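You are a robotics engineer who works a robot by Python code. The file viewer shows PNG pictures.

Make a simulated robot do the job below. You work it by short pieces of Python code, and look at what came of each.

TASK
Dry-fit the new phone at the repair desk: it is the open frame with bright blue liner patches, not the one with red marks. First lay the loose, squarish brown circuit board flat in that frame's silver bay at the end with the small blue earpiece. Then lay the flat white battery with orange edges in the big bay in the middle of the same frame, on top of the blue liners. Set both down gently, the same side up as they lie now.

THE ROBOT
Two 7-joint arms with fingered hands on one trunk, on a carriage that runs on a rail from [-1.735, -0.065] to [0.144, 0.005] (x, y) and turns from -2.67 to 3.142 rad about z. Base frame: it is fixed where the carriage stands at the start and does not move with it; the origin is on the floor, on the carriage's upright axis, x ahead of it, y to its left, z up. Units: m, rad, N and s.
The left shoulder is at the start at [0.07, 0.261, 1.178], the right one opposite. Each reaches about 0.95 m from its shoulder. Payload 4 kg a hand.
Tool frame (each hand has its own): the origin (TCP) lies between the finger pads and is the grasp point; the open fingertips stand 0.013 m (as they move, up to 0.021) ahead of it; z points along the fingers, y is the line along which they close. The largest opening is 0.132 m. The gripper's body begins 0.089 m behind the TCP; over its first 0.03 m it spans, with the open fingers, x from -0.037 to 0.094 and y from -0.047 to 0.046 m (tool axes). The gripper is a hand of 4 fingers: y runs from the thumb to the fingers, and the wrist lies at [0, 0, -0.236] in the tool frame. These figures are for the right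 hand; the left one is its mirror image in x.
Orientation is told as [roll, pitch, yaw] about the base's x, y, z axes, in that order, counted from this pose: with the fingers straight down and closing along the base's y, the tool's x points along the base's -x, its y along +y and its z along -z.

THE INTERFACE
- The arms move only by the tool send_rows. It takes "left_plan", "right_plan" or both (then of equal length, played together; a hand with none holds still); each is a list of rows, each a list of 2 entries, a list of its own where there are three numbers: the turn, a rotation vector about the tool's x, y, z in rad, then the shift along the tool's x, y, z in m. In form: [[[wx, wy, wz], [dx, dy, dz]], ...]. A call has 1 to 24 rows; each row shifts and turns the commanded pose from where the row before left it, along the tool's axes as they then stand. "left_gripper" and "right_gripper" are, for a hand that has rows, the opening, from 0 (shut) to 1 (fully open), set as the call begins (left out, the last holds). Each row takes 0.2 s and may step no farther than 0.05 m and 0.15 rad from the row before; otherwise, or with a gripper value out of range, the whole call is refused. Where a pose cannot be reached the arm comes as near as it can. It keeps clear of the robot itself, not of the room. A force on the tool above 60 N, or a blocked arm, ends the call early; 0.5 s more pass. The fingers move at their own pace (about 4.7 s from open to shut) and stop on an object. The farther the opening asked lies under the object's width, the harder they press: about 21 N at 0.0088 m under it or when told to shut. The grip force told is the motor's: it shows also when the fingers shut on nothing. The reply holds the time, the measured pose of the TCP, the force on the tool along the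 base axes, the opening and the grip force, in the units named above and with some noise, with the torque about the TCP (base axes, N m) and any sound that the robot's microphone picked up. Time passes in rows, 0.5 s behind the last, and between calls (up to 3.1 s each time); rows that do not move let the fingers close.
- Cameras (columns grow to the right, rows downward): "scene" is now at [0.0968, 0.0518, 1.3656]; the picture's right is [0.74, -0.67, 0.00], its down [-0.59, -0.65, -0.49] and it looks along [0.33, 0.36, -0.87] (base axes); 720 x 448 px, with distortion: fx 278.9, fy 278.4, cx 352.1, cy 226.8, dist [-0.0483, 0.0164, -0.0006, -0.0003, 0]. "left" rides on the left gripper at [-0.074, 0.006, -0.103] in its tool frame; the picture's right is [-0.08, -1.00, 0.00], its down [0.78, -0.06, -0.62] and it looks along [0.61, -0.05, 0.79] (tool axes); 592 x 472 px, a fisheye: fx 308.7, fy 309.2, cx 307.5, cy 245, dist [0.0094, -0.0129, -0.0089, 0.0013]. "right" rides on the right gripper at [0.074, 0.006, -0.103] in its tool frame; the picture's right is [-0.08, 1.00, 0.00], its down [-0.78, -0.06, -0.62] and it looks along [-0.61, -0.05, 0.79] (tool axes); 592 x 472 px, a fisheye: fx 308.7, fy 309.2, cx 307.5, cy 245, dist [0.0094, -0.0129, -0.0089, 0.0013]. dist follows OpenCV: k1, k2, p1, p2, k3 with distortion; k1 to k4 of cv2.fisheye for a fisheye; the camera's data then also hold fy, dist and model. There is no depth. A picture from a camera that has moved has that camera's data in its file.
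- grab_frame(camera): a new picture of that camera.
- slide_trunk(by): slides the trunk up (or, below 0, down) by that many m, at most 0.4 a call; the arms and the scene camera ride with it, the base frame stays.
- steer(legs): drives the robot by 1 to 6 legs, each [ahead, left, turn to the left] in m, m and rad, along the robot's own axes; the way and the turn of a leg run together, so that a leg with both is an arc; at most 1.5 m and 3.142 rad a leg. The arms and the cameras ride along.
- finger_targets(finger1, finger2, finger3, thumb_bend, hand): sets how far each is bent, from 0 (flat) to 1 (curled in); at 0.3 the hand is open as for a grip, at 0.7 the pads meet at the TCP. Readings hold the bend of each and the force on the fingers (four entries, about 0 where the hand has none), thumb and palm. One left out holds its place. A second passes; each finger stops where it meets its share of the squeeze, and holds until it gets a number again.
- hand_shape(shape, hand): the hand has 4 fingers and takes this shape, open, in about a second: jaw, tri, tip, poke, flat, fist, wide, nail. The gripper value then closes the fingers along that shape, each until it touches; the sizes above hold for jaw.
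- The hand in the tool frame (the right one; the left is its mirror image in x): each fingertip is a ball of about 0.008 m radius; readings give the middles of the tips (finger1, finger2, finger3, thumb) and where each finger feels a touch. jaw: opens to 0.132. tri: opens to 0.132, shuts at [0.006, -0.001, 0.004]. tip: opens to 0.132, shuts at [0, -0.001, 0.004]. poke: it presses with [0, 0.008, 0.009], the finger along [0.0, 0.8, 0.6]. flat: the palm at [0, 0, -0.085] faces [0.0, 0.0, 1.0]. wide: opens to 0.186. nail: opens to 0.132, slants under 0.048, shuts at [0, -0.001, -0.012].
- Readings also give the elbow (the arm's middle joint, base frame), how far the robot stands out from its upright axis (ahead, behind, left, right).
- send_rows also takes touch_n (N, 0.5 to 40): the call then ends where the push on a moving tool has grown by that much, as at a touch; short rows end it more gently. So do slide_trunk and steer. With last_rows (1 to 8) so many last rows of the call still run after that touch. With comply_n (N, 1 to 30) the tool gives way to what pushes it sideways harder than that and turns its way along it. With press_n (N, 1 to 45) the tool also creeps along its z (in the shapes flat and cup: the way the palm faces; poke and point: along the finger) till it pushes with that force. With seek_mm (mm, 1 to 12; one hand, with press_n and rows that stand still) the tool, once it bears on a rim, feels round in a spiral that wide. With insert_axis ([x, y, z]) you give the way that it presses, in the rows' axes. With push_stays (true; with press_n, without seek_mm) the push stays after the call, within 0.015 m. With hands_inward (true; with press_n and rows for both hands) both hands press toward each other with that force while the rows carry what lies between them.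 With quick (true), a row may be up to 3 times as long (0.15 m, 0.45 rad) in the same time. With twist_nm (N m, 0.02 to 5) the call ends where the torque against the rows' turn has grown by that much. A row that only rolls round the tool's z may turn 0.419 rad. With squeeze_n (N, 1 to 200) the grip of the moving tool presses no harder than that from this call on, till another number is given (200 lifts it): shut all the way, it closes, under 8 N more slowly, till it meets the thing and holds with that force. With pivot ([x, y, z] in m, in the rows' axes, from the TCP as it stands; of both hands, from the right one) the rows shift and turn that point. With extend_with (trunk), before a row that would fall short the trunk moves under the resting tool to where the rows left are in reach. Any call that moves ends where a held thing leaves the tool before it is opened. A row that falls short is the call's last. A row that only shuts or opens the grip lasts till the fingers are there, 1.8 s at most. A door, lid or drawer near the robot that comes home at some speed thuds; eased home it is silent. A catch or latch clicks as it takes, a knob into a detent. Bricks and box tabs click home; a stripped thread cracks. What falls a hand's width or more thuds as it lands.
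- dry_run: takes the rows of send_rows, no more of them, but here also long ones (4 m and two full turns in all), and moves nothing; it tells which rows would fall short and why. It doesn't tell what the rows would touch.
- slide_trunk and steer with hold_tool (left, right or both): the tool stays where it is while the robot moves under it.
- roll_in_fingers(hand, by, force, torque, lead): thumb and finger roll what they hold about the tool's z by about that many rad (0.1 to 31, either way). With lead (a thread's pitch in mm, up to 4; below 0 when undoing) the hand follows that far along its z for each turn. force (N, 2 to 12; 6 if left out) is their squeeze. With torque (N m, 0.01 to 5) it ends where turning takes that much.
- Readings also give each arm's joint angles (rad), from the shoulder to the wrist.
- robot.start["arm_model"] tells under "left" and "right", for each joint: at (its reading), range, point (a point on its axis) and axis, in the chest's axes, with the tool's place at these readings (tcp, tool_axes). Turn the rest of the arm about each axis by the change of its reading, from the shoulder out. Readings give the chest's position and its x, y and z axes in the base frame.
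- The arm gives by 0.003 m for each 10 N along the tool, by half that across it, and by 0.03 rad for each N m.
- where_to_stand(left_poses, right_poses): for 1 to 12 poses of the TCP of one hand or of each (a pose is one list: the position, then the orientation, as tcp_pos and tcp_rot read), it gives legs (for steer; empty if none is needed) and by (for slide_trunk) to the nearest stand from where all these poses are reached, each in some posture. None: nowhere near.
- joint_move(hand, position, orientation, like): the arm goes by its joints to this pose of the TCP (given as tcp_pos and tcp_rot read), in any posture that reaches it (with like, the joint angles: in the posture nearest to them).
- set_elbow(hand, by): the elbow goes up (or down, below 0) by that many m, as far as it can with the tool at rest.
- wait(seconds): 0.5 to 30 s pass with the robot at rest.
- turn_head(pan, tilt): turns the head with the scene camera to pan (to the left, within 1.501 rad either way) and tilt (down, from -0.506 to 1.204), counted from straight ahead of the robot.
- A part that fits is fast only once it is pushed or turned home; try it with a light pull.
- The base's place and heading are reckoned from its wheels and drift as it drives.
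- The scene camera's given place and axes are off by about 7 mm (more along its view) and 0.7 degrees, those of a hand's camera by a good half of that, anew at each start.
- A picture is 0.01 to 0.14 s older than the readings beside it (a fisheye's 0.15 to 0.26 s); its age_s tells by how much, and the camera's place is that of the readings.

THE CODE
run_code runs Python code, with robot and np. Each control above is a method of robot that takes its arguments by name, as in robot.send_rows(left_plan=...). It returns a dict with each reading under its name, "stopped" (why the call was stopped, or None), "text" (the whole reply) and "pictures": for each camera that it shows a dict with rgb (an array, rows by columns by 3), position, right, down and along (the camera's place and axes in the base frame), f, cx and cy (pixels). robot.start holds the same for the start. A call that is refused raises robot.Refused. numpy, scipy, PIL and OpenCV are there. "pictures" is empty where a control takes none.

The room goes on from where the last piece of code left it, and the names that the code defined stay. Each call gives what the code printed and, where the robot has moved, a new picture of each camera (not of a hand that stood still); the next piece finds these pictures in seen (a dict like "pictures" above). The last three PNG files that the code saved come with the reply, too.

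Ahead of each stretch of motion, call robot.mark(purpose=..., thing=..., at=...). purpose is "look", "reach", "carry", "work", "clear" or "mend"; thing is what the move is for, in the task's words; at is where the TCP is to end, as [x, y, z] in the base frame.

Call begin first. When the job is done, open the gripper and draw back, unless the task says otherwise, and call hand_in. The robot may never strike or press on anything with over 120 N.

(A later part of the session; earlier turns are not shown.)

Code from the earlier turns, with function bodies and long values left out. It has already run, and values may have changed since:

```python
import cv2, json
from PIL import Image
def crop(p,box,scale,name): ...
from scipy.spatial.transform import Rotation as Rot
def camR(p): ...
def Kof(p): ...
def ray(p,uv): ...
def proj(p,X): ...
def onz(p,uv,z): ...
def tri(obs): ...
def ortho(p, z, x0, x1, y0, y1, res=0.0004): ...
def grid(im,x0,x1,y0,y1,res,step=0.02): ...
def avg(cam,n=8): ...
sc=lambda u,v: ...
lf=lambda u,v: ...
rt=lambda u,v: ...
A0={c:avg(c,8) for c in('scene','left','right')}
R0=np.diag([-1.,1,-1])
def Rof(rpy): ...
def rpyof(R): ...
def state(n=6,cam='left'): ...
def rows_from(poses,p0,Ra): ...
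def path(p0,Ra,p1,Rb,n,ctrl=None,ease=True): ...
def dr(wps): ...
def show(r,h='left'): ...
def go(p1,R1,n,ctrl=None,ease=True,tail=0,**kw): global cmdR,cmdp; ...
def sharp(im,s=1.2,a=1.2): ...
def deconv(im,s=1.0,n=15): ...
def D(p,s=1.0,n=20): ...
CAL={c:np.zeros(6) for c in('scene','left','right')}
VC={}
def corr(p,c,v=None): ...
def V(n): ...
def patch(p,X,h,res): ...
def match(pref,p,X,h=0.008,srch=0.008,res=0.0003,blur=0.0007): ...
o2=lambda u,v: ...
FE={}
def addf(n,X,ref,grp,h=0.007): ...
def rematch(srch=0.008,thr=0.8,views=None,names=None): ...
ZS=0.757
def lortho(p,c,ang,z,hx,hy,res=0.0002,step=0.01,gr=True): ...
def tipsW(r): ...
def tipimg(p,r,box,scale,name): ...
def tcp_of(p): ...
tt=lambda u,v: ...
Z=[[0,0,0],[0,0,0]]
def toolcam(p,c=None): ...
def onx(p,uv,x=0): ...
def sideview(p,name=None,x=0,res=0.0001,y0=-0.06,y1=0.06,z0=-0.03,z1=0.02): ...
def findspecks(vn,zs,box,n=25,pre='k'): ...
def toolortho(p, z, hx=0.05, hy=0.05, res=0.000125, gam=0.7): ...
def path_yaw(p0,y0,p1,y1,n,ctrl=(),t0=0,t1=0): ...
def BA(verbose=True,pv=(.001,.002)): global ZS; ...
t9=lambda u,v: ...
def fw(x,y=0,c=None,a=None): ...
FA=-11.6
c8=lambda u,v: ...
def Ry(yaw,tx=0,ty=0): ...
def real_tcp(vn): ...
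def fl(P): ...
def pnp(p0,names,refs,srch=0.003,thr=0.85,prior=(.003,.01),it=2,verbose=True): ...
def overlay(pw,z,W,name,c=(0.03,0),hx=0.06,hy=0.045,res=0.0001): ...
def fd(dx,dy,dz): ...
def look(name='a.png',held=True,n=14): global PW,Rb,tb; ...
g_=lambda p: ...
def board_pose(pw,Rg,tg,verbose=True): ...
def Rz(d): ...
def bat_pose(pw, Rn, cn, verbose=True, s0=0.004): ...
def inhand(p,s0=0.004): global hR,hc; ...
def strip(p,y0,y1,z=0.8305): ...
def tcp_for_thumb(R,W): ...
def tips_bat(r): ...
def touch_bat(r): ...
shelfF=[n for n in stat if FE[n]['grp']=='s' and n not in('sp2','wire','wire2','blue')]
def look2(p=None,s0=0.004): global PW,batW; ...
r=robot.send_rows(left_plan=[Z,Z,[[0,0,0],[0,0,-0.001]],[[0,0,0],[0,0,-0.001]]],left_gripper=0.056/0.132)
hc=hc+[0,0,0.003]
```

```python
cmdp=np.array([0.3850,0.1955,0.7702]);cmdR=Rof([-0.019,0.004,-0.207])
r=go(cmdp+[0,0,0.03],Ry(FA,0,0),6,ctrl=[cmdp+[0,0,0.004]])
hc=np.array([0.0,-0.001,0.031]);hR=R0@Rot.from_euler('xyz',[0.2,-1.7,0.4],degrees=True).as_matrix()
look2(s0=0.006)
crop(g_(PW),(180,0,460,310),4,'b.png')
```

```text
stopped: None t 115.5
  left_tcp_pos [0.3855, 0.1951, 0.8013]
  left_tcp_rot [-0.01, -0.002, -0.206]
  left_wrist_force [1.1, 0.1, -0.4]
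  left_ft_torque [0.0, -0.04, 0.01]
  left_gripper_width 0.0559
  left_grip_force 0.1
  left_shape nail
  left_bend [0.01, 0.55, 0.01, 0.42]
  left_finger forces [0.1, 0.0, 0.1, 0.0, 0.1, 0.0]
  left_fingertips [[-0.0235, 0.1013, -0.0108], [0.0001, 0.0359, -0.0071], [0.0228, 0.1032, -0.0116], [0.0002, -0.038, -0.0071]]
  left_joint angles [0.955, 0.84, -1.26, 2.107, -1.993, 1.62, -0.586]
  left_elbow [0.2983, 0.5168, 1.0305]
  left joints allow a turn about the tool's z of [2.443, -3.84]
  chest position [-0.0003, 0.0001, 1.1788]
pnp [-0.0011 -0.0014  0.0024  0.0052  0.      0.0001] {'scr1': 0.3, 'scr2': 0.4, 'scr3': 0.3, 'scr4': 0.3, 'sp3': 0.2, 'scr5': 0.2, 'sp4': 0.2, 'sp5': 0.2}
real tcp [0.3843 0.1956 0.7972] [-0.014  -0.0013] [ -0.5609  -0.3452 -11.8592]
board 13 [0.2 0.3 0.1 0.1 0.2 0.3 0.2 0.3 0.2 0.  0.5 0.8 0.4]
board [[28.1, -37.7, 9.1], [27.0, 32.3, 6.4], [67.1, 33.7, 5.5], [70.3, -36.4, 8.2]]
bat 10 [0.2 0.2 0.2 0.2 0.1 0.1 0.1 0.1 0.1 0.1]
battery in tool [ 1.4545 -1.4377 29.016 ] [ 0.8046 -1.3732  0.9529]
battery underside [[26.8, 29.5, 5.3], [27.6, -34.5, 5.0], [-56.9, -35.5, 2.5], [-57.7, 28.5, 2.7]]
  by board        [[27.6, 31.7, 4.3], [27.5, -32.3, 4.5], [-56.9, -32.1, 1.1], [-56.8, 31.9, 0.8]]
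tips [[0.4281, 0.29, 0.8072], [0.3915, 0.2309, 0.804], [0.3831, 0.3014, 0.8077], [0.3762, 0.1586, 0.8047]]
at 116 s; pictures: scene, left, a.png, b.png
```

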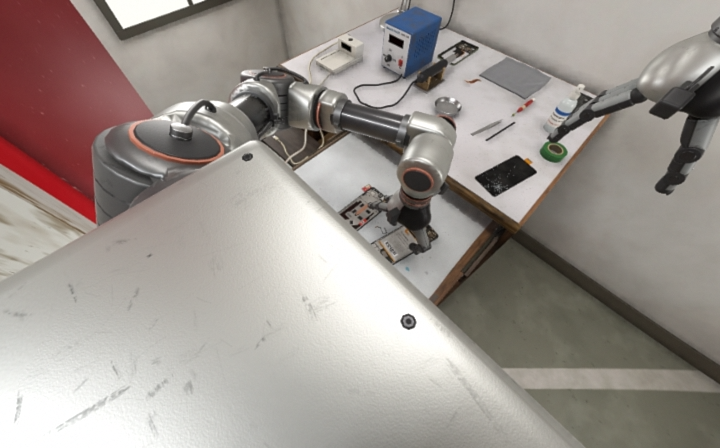

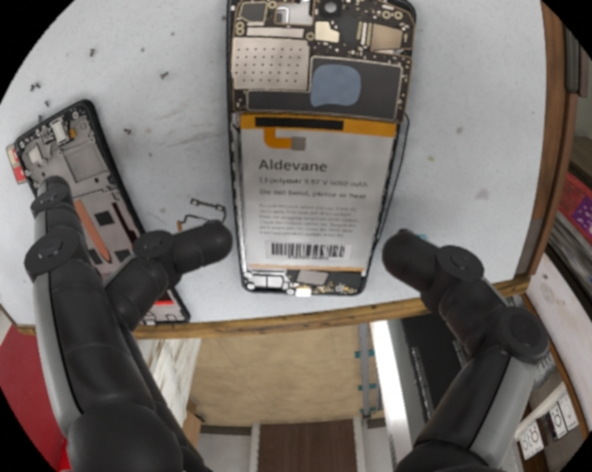

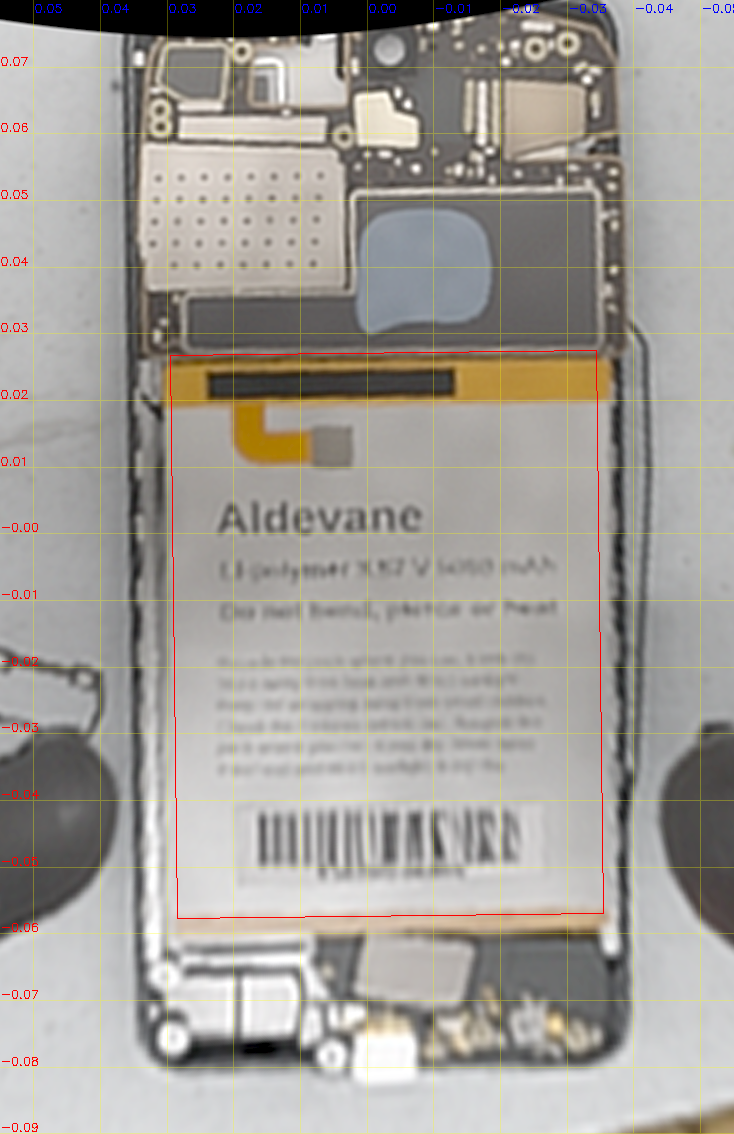

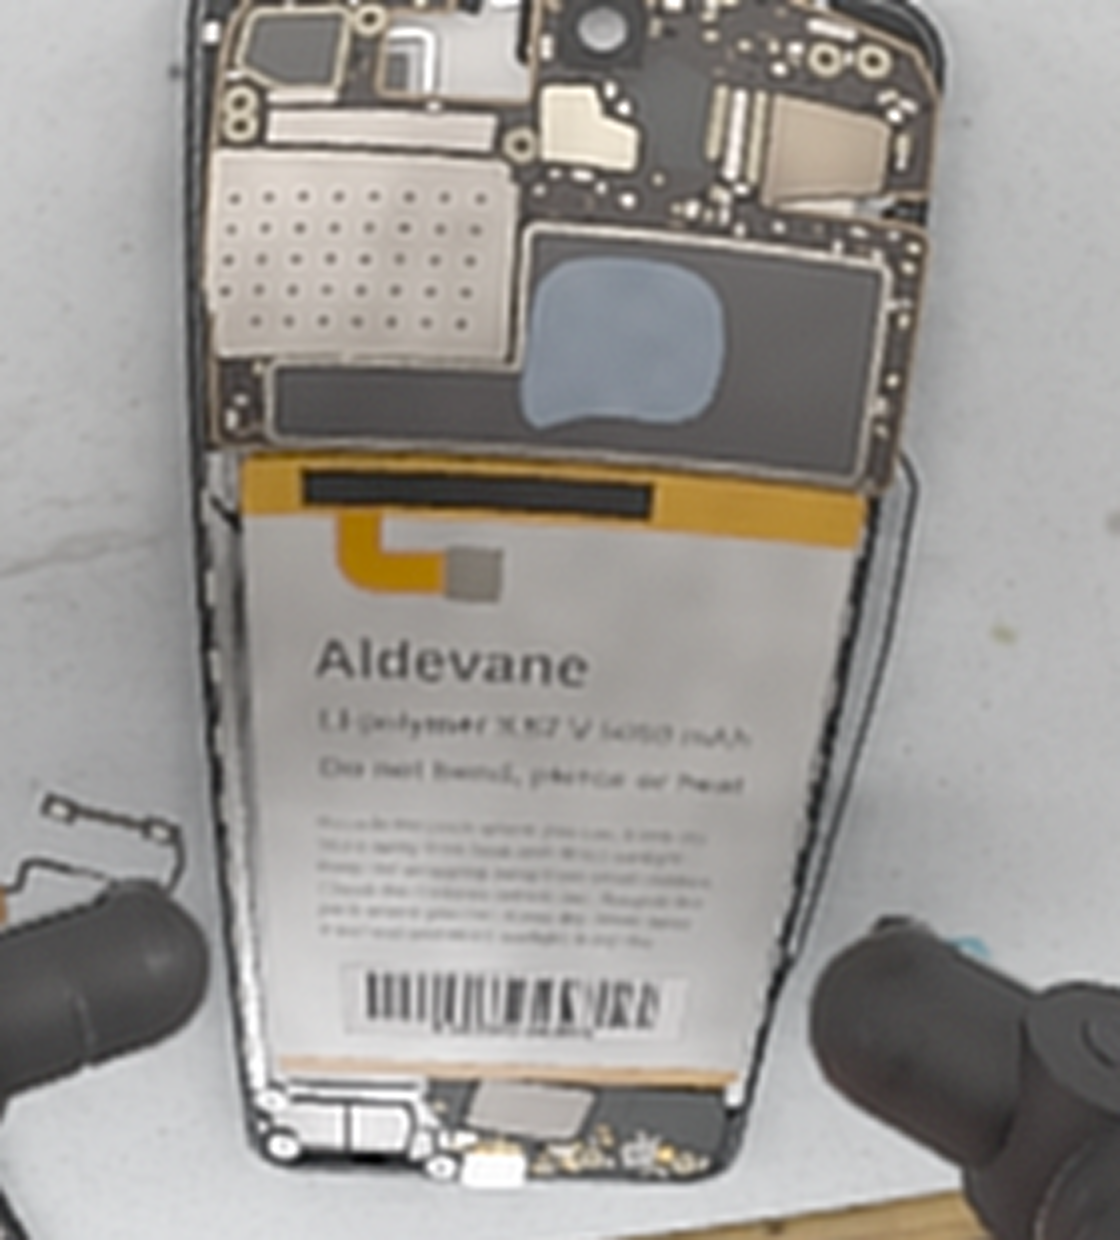

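```python
robot.mark(purpose='clear',thing='white battery with orange edges',at=[0.42,0.30,0.96])
r=go([0.42,0.30,0.96],Ry(-5),12,ctrl=[[0.388,0.20,0.92]],left_gripper=1.0)
S3=corr(avg('scene'),CAL['scene'],VC['S0']);R3=avg('right');Lf=D(avg('left',14))
a=cv2.resize(A0['scene']['rgb'][0:310,270:620],None,fx=2.4,fy=2.4,interpolation=cv2.INTER_CUBIC)
b=cv2.resize(S3['rgb'][0:310,270:620],None,fx=2.4,fy=2.4,interpolation=cv2.INTER_CUBIC)
Image.fromarray(np.hstack([a,b])).save('a.png')
PF,_=pnp(corr(Lf,CAL['left']),shelfF,['L9','L10','L1'],thr=0.75)
box=(0.28,0.52,0.10,0.42)
Image.fromarray(ortho(PF,ZS+0.006,*box,res=0.0003)).save('b.png')
for n in('r1','r2','r4','sim','blue','scr3','wire'):
    uv,q=match(V('S0'),S3,FE[n]['X'],0.01,0.006);print(n,q,None if uv is None else onz(S3,uv,FE[n]['X'][2])[0]-FE[n]['X'])
```

```text
stopped: None t 118.4
  left_tcp_pos [0.4207, 0.3006, 0.9599]
  left_tcp_rot [-0.003, -0.004, -0.09]
  left_wrist_force [-0.1, 0.0, 0.0]
  left_ft_torque [-0.01, -0.03, 0.02]
  left_gripper_width 0.1317
  left_grip_force 0.1
  left_shape nail
  left_bend [0.02, 0.3, 0.01, 0.3]
  left_finger forces [0.0, 0.0, 0.1, 0.0, 0.1, 0.1]
  left_fingertips [[-0.0235, 0.1013, -0.0108], [0.001, 0.0731, 0.0047], [0.0228, 0.1032, -0.0116], [-0.0002, -0.0753, 0.0037]]
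  left_joint angles [1.173, 1.094, -1.03, 2.087, -1.639, 1.812, -0.724]
  left_elbow [0.2548, 0.5794, 1.1186]
  left joints allow a turn about the tool's z of [2.269, -3.665]
  chest position [-0.0003, -0.0, 1.1787]
pnp [-0.0009 -0.0003  0.0008  0.0016  0.0036  0.0035] {'scr1': 0.5, 'scr2': 0.6, 'scr3': 0.6, 'scr4': 0.6, 'sp1': 0.3, 'sp3': 0.1, 'scr5': 0.0, 'sp4': 0.1, 'sp5': 0.2, 'sp6': 0.2, 'sp7': 0.1}
r1 0.9885205 [-0.0002  0.002   0.    ]
r2 0.98522043 [0.0002 0.002  0.    ]
r4 0.9843446 [-0.      0.0021  0.    ]
sim 0.90841776 [-0.001   0.0018  0.    ]
blue 0.9908691 [ 0.0001 -0.0001  0.    ]
scr3 0.8915881 [-0.     -0.0002  0.    ]
wire 0.9760819 [ 0.0003 -0.0002  0.    ]
at 118 s; pictures: scene, left, a.png, b.png
```

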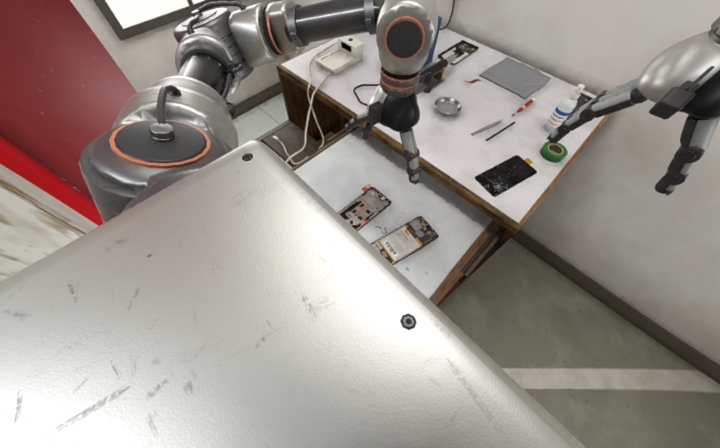

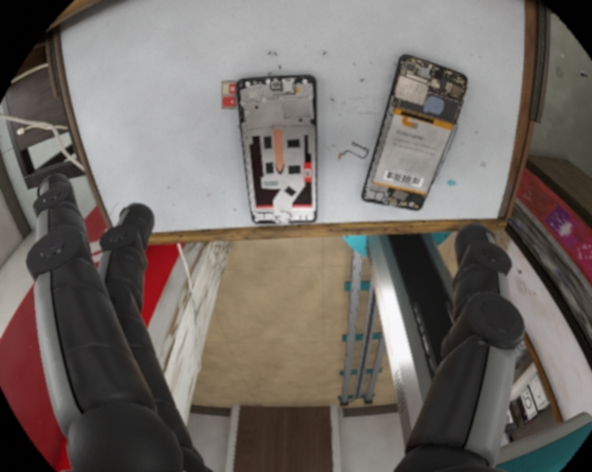

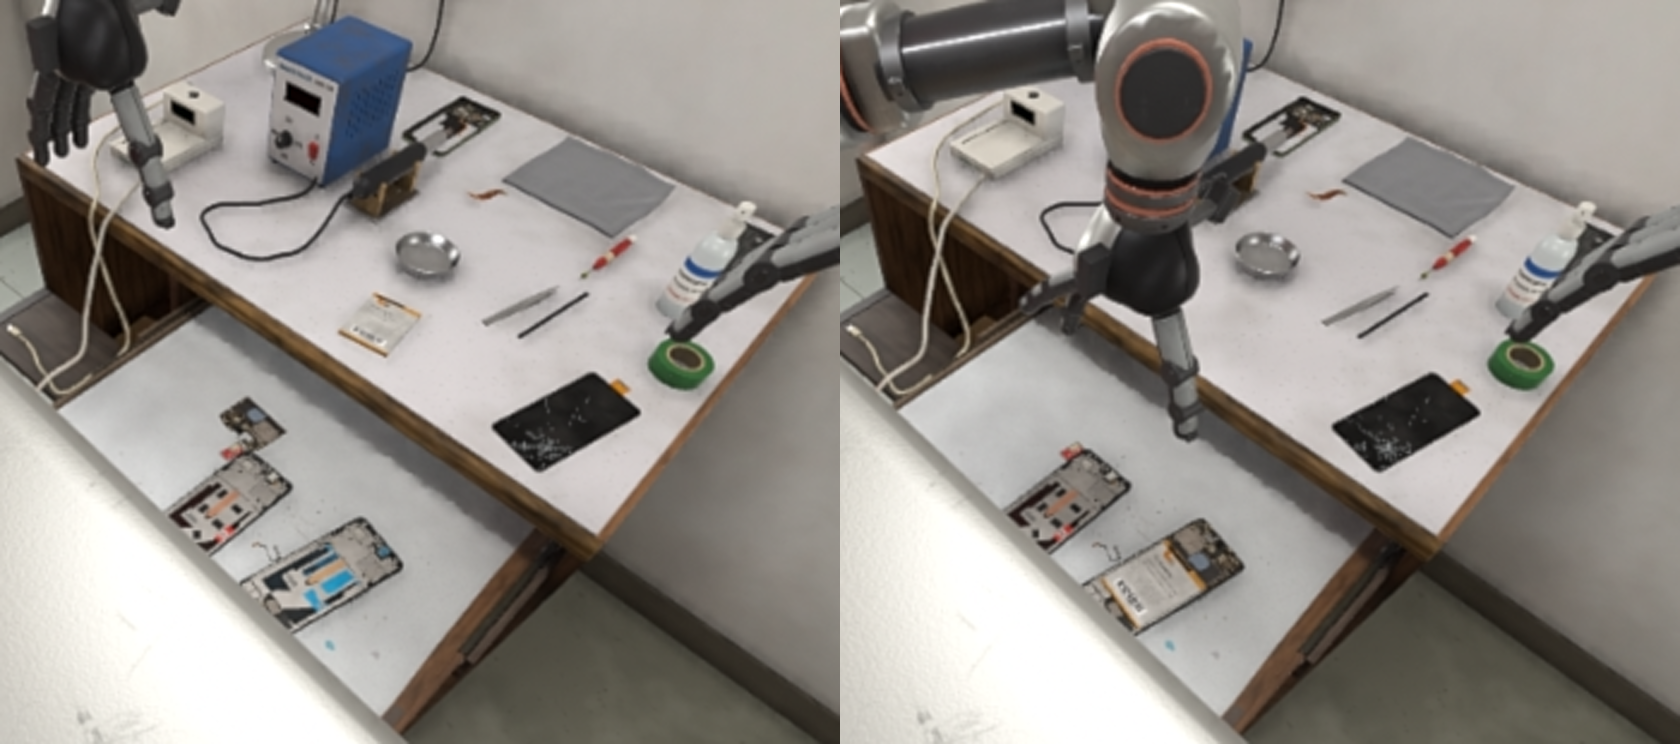

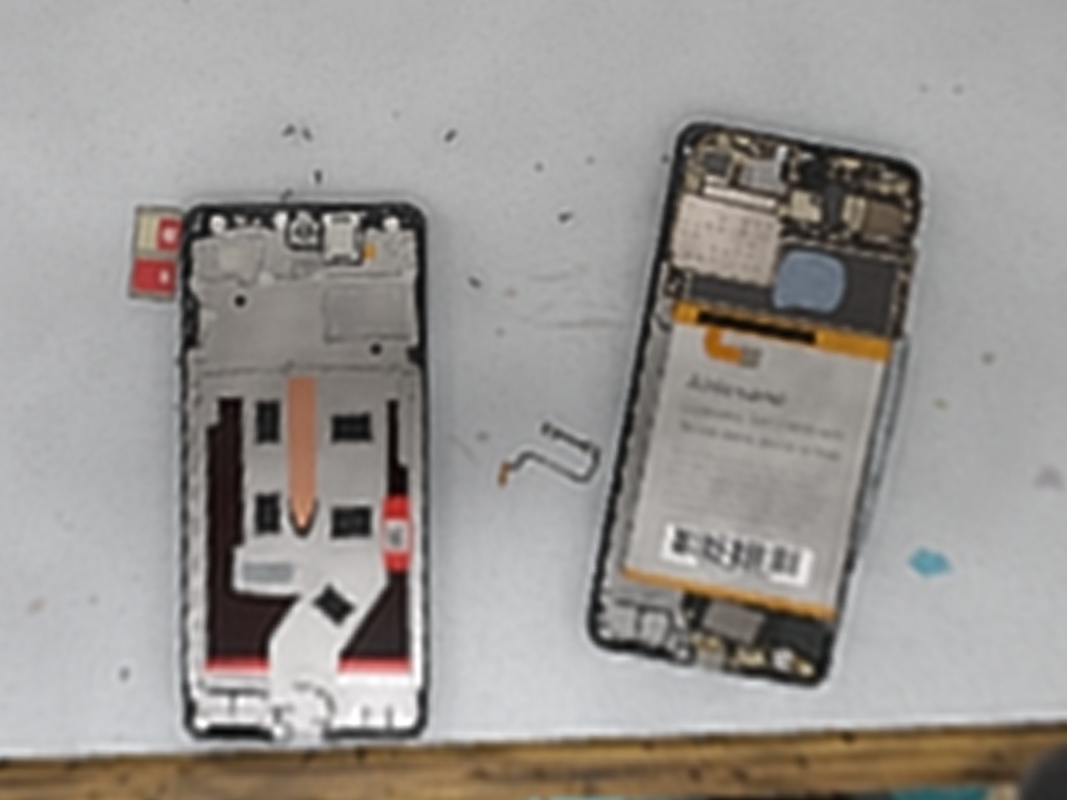

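Request:
hand_in()

```text
Handed in.
```

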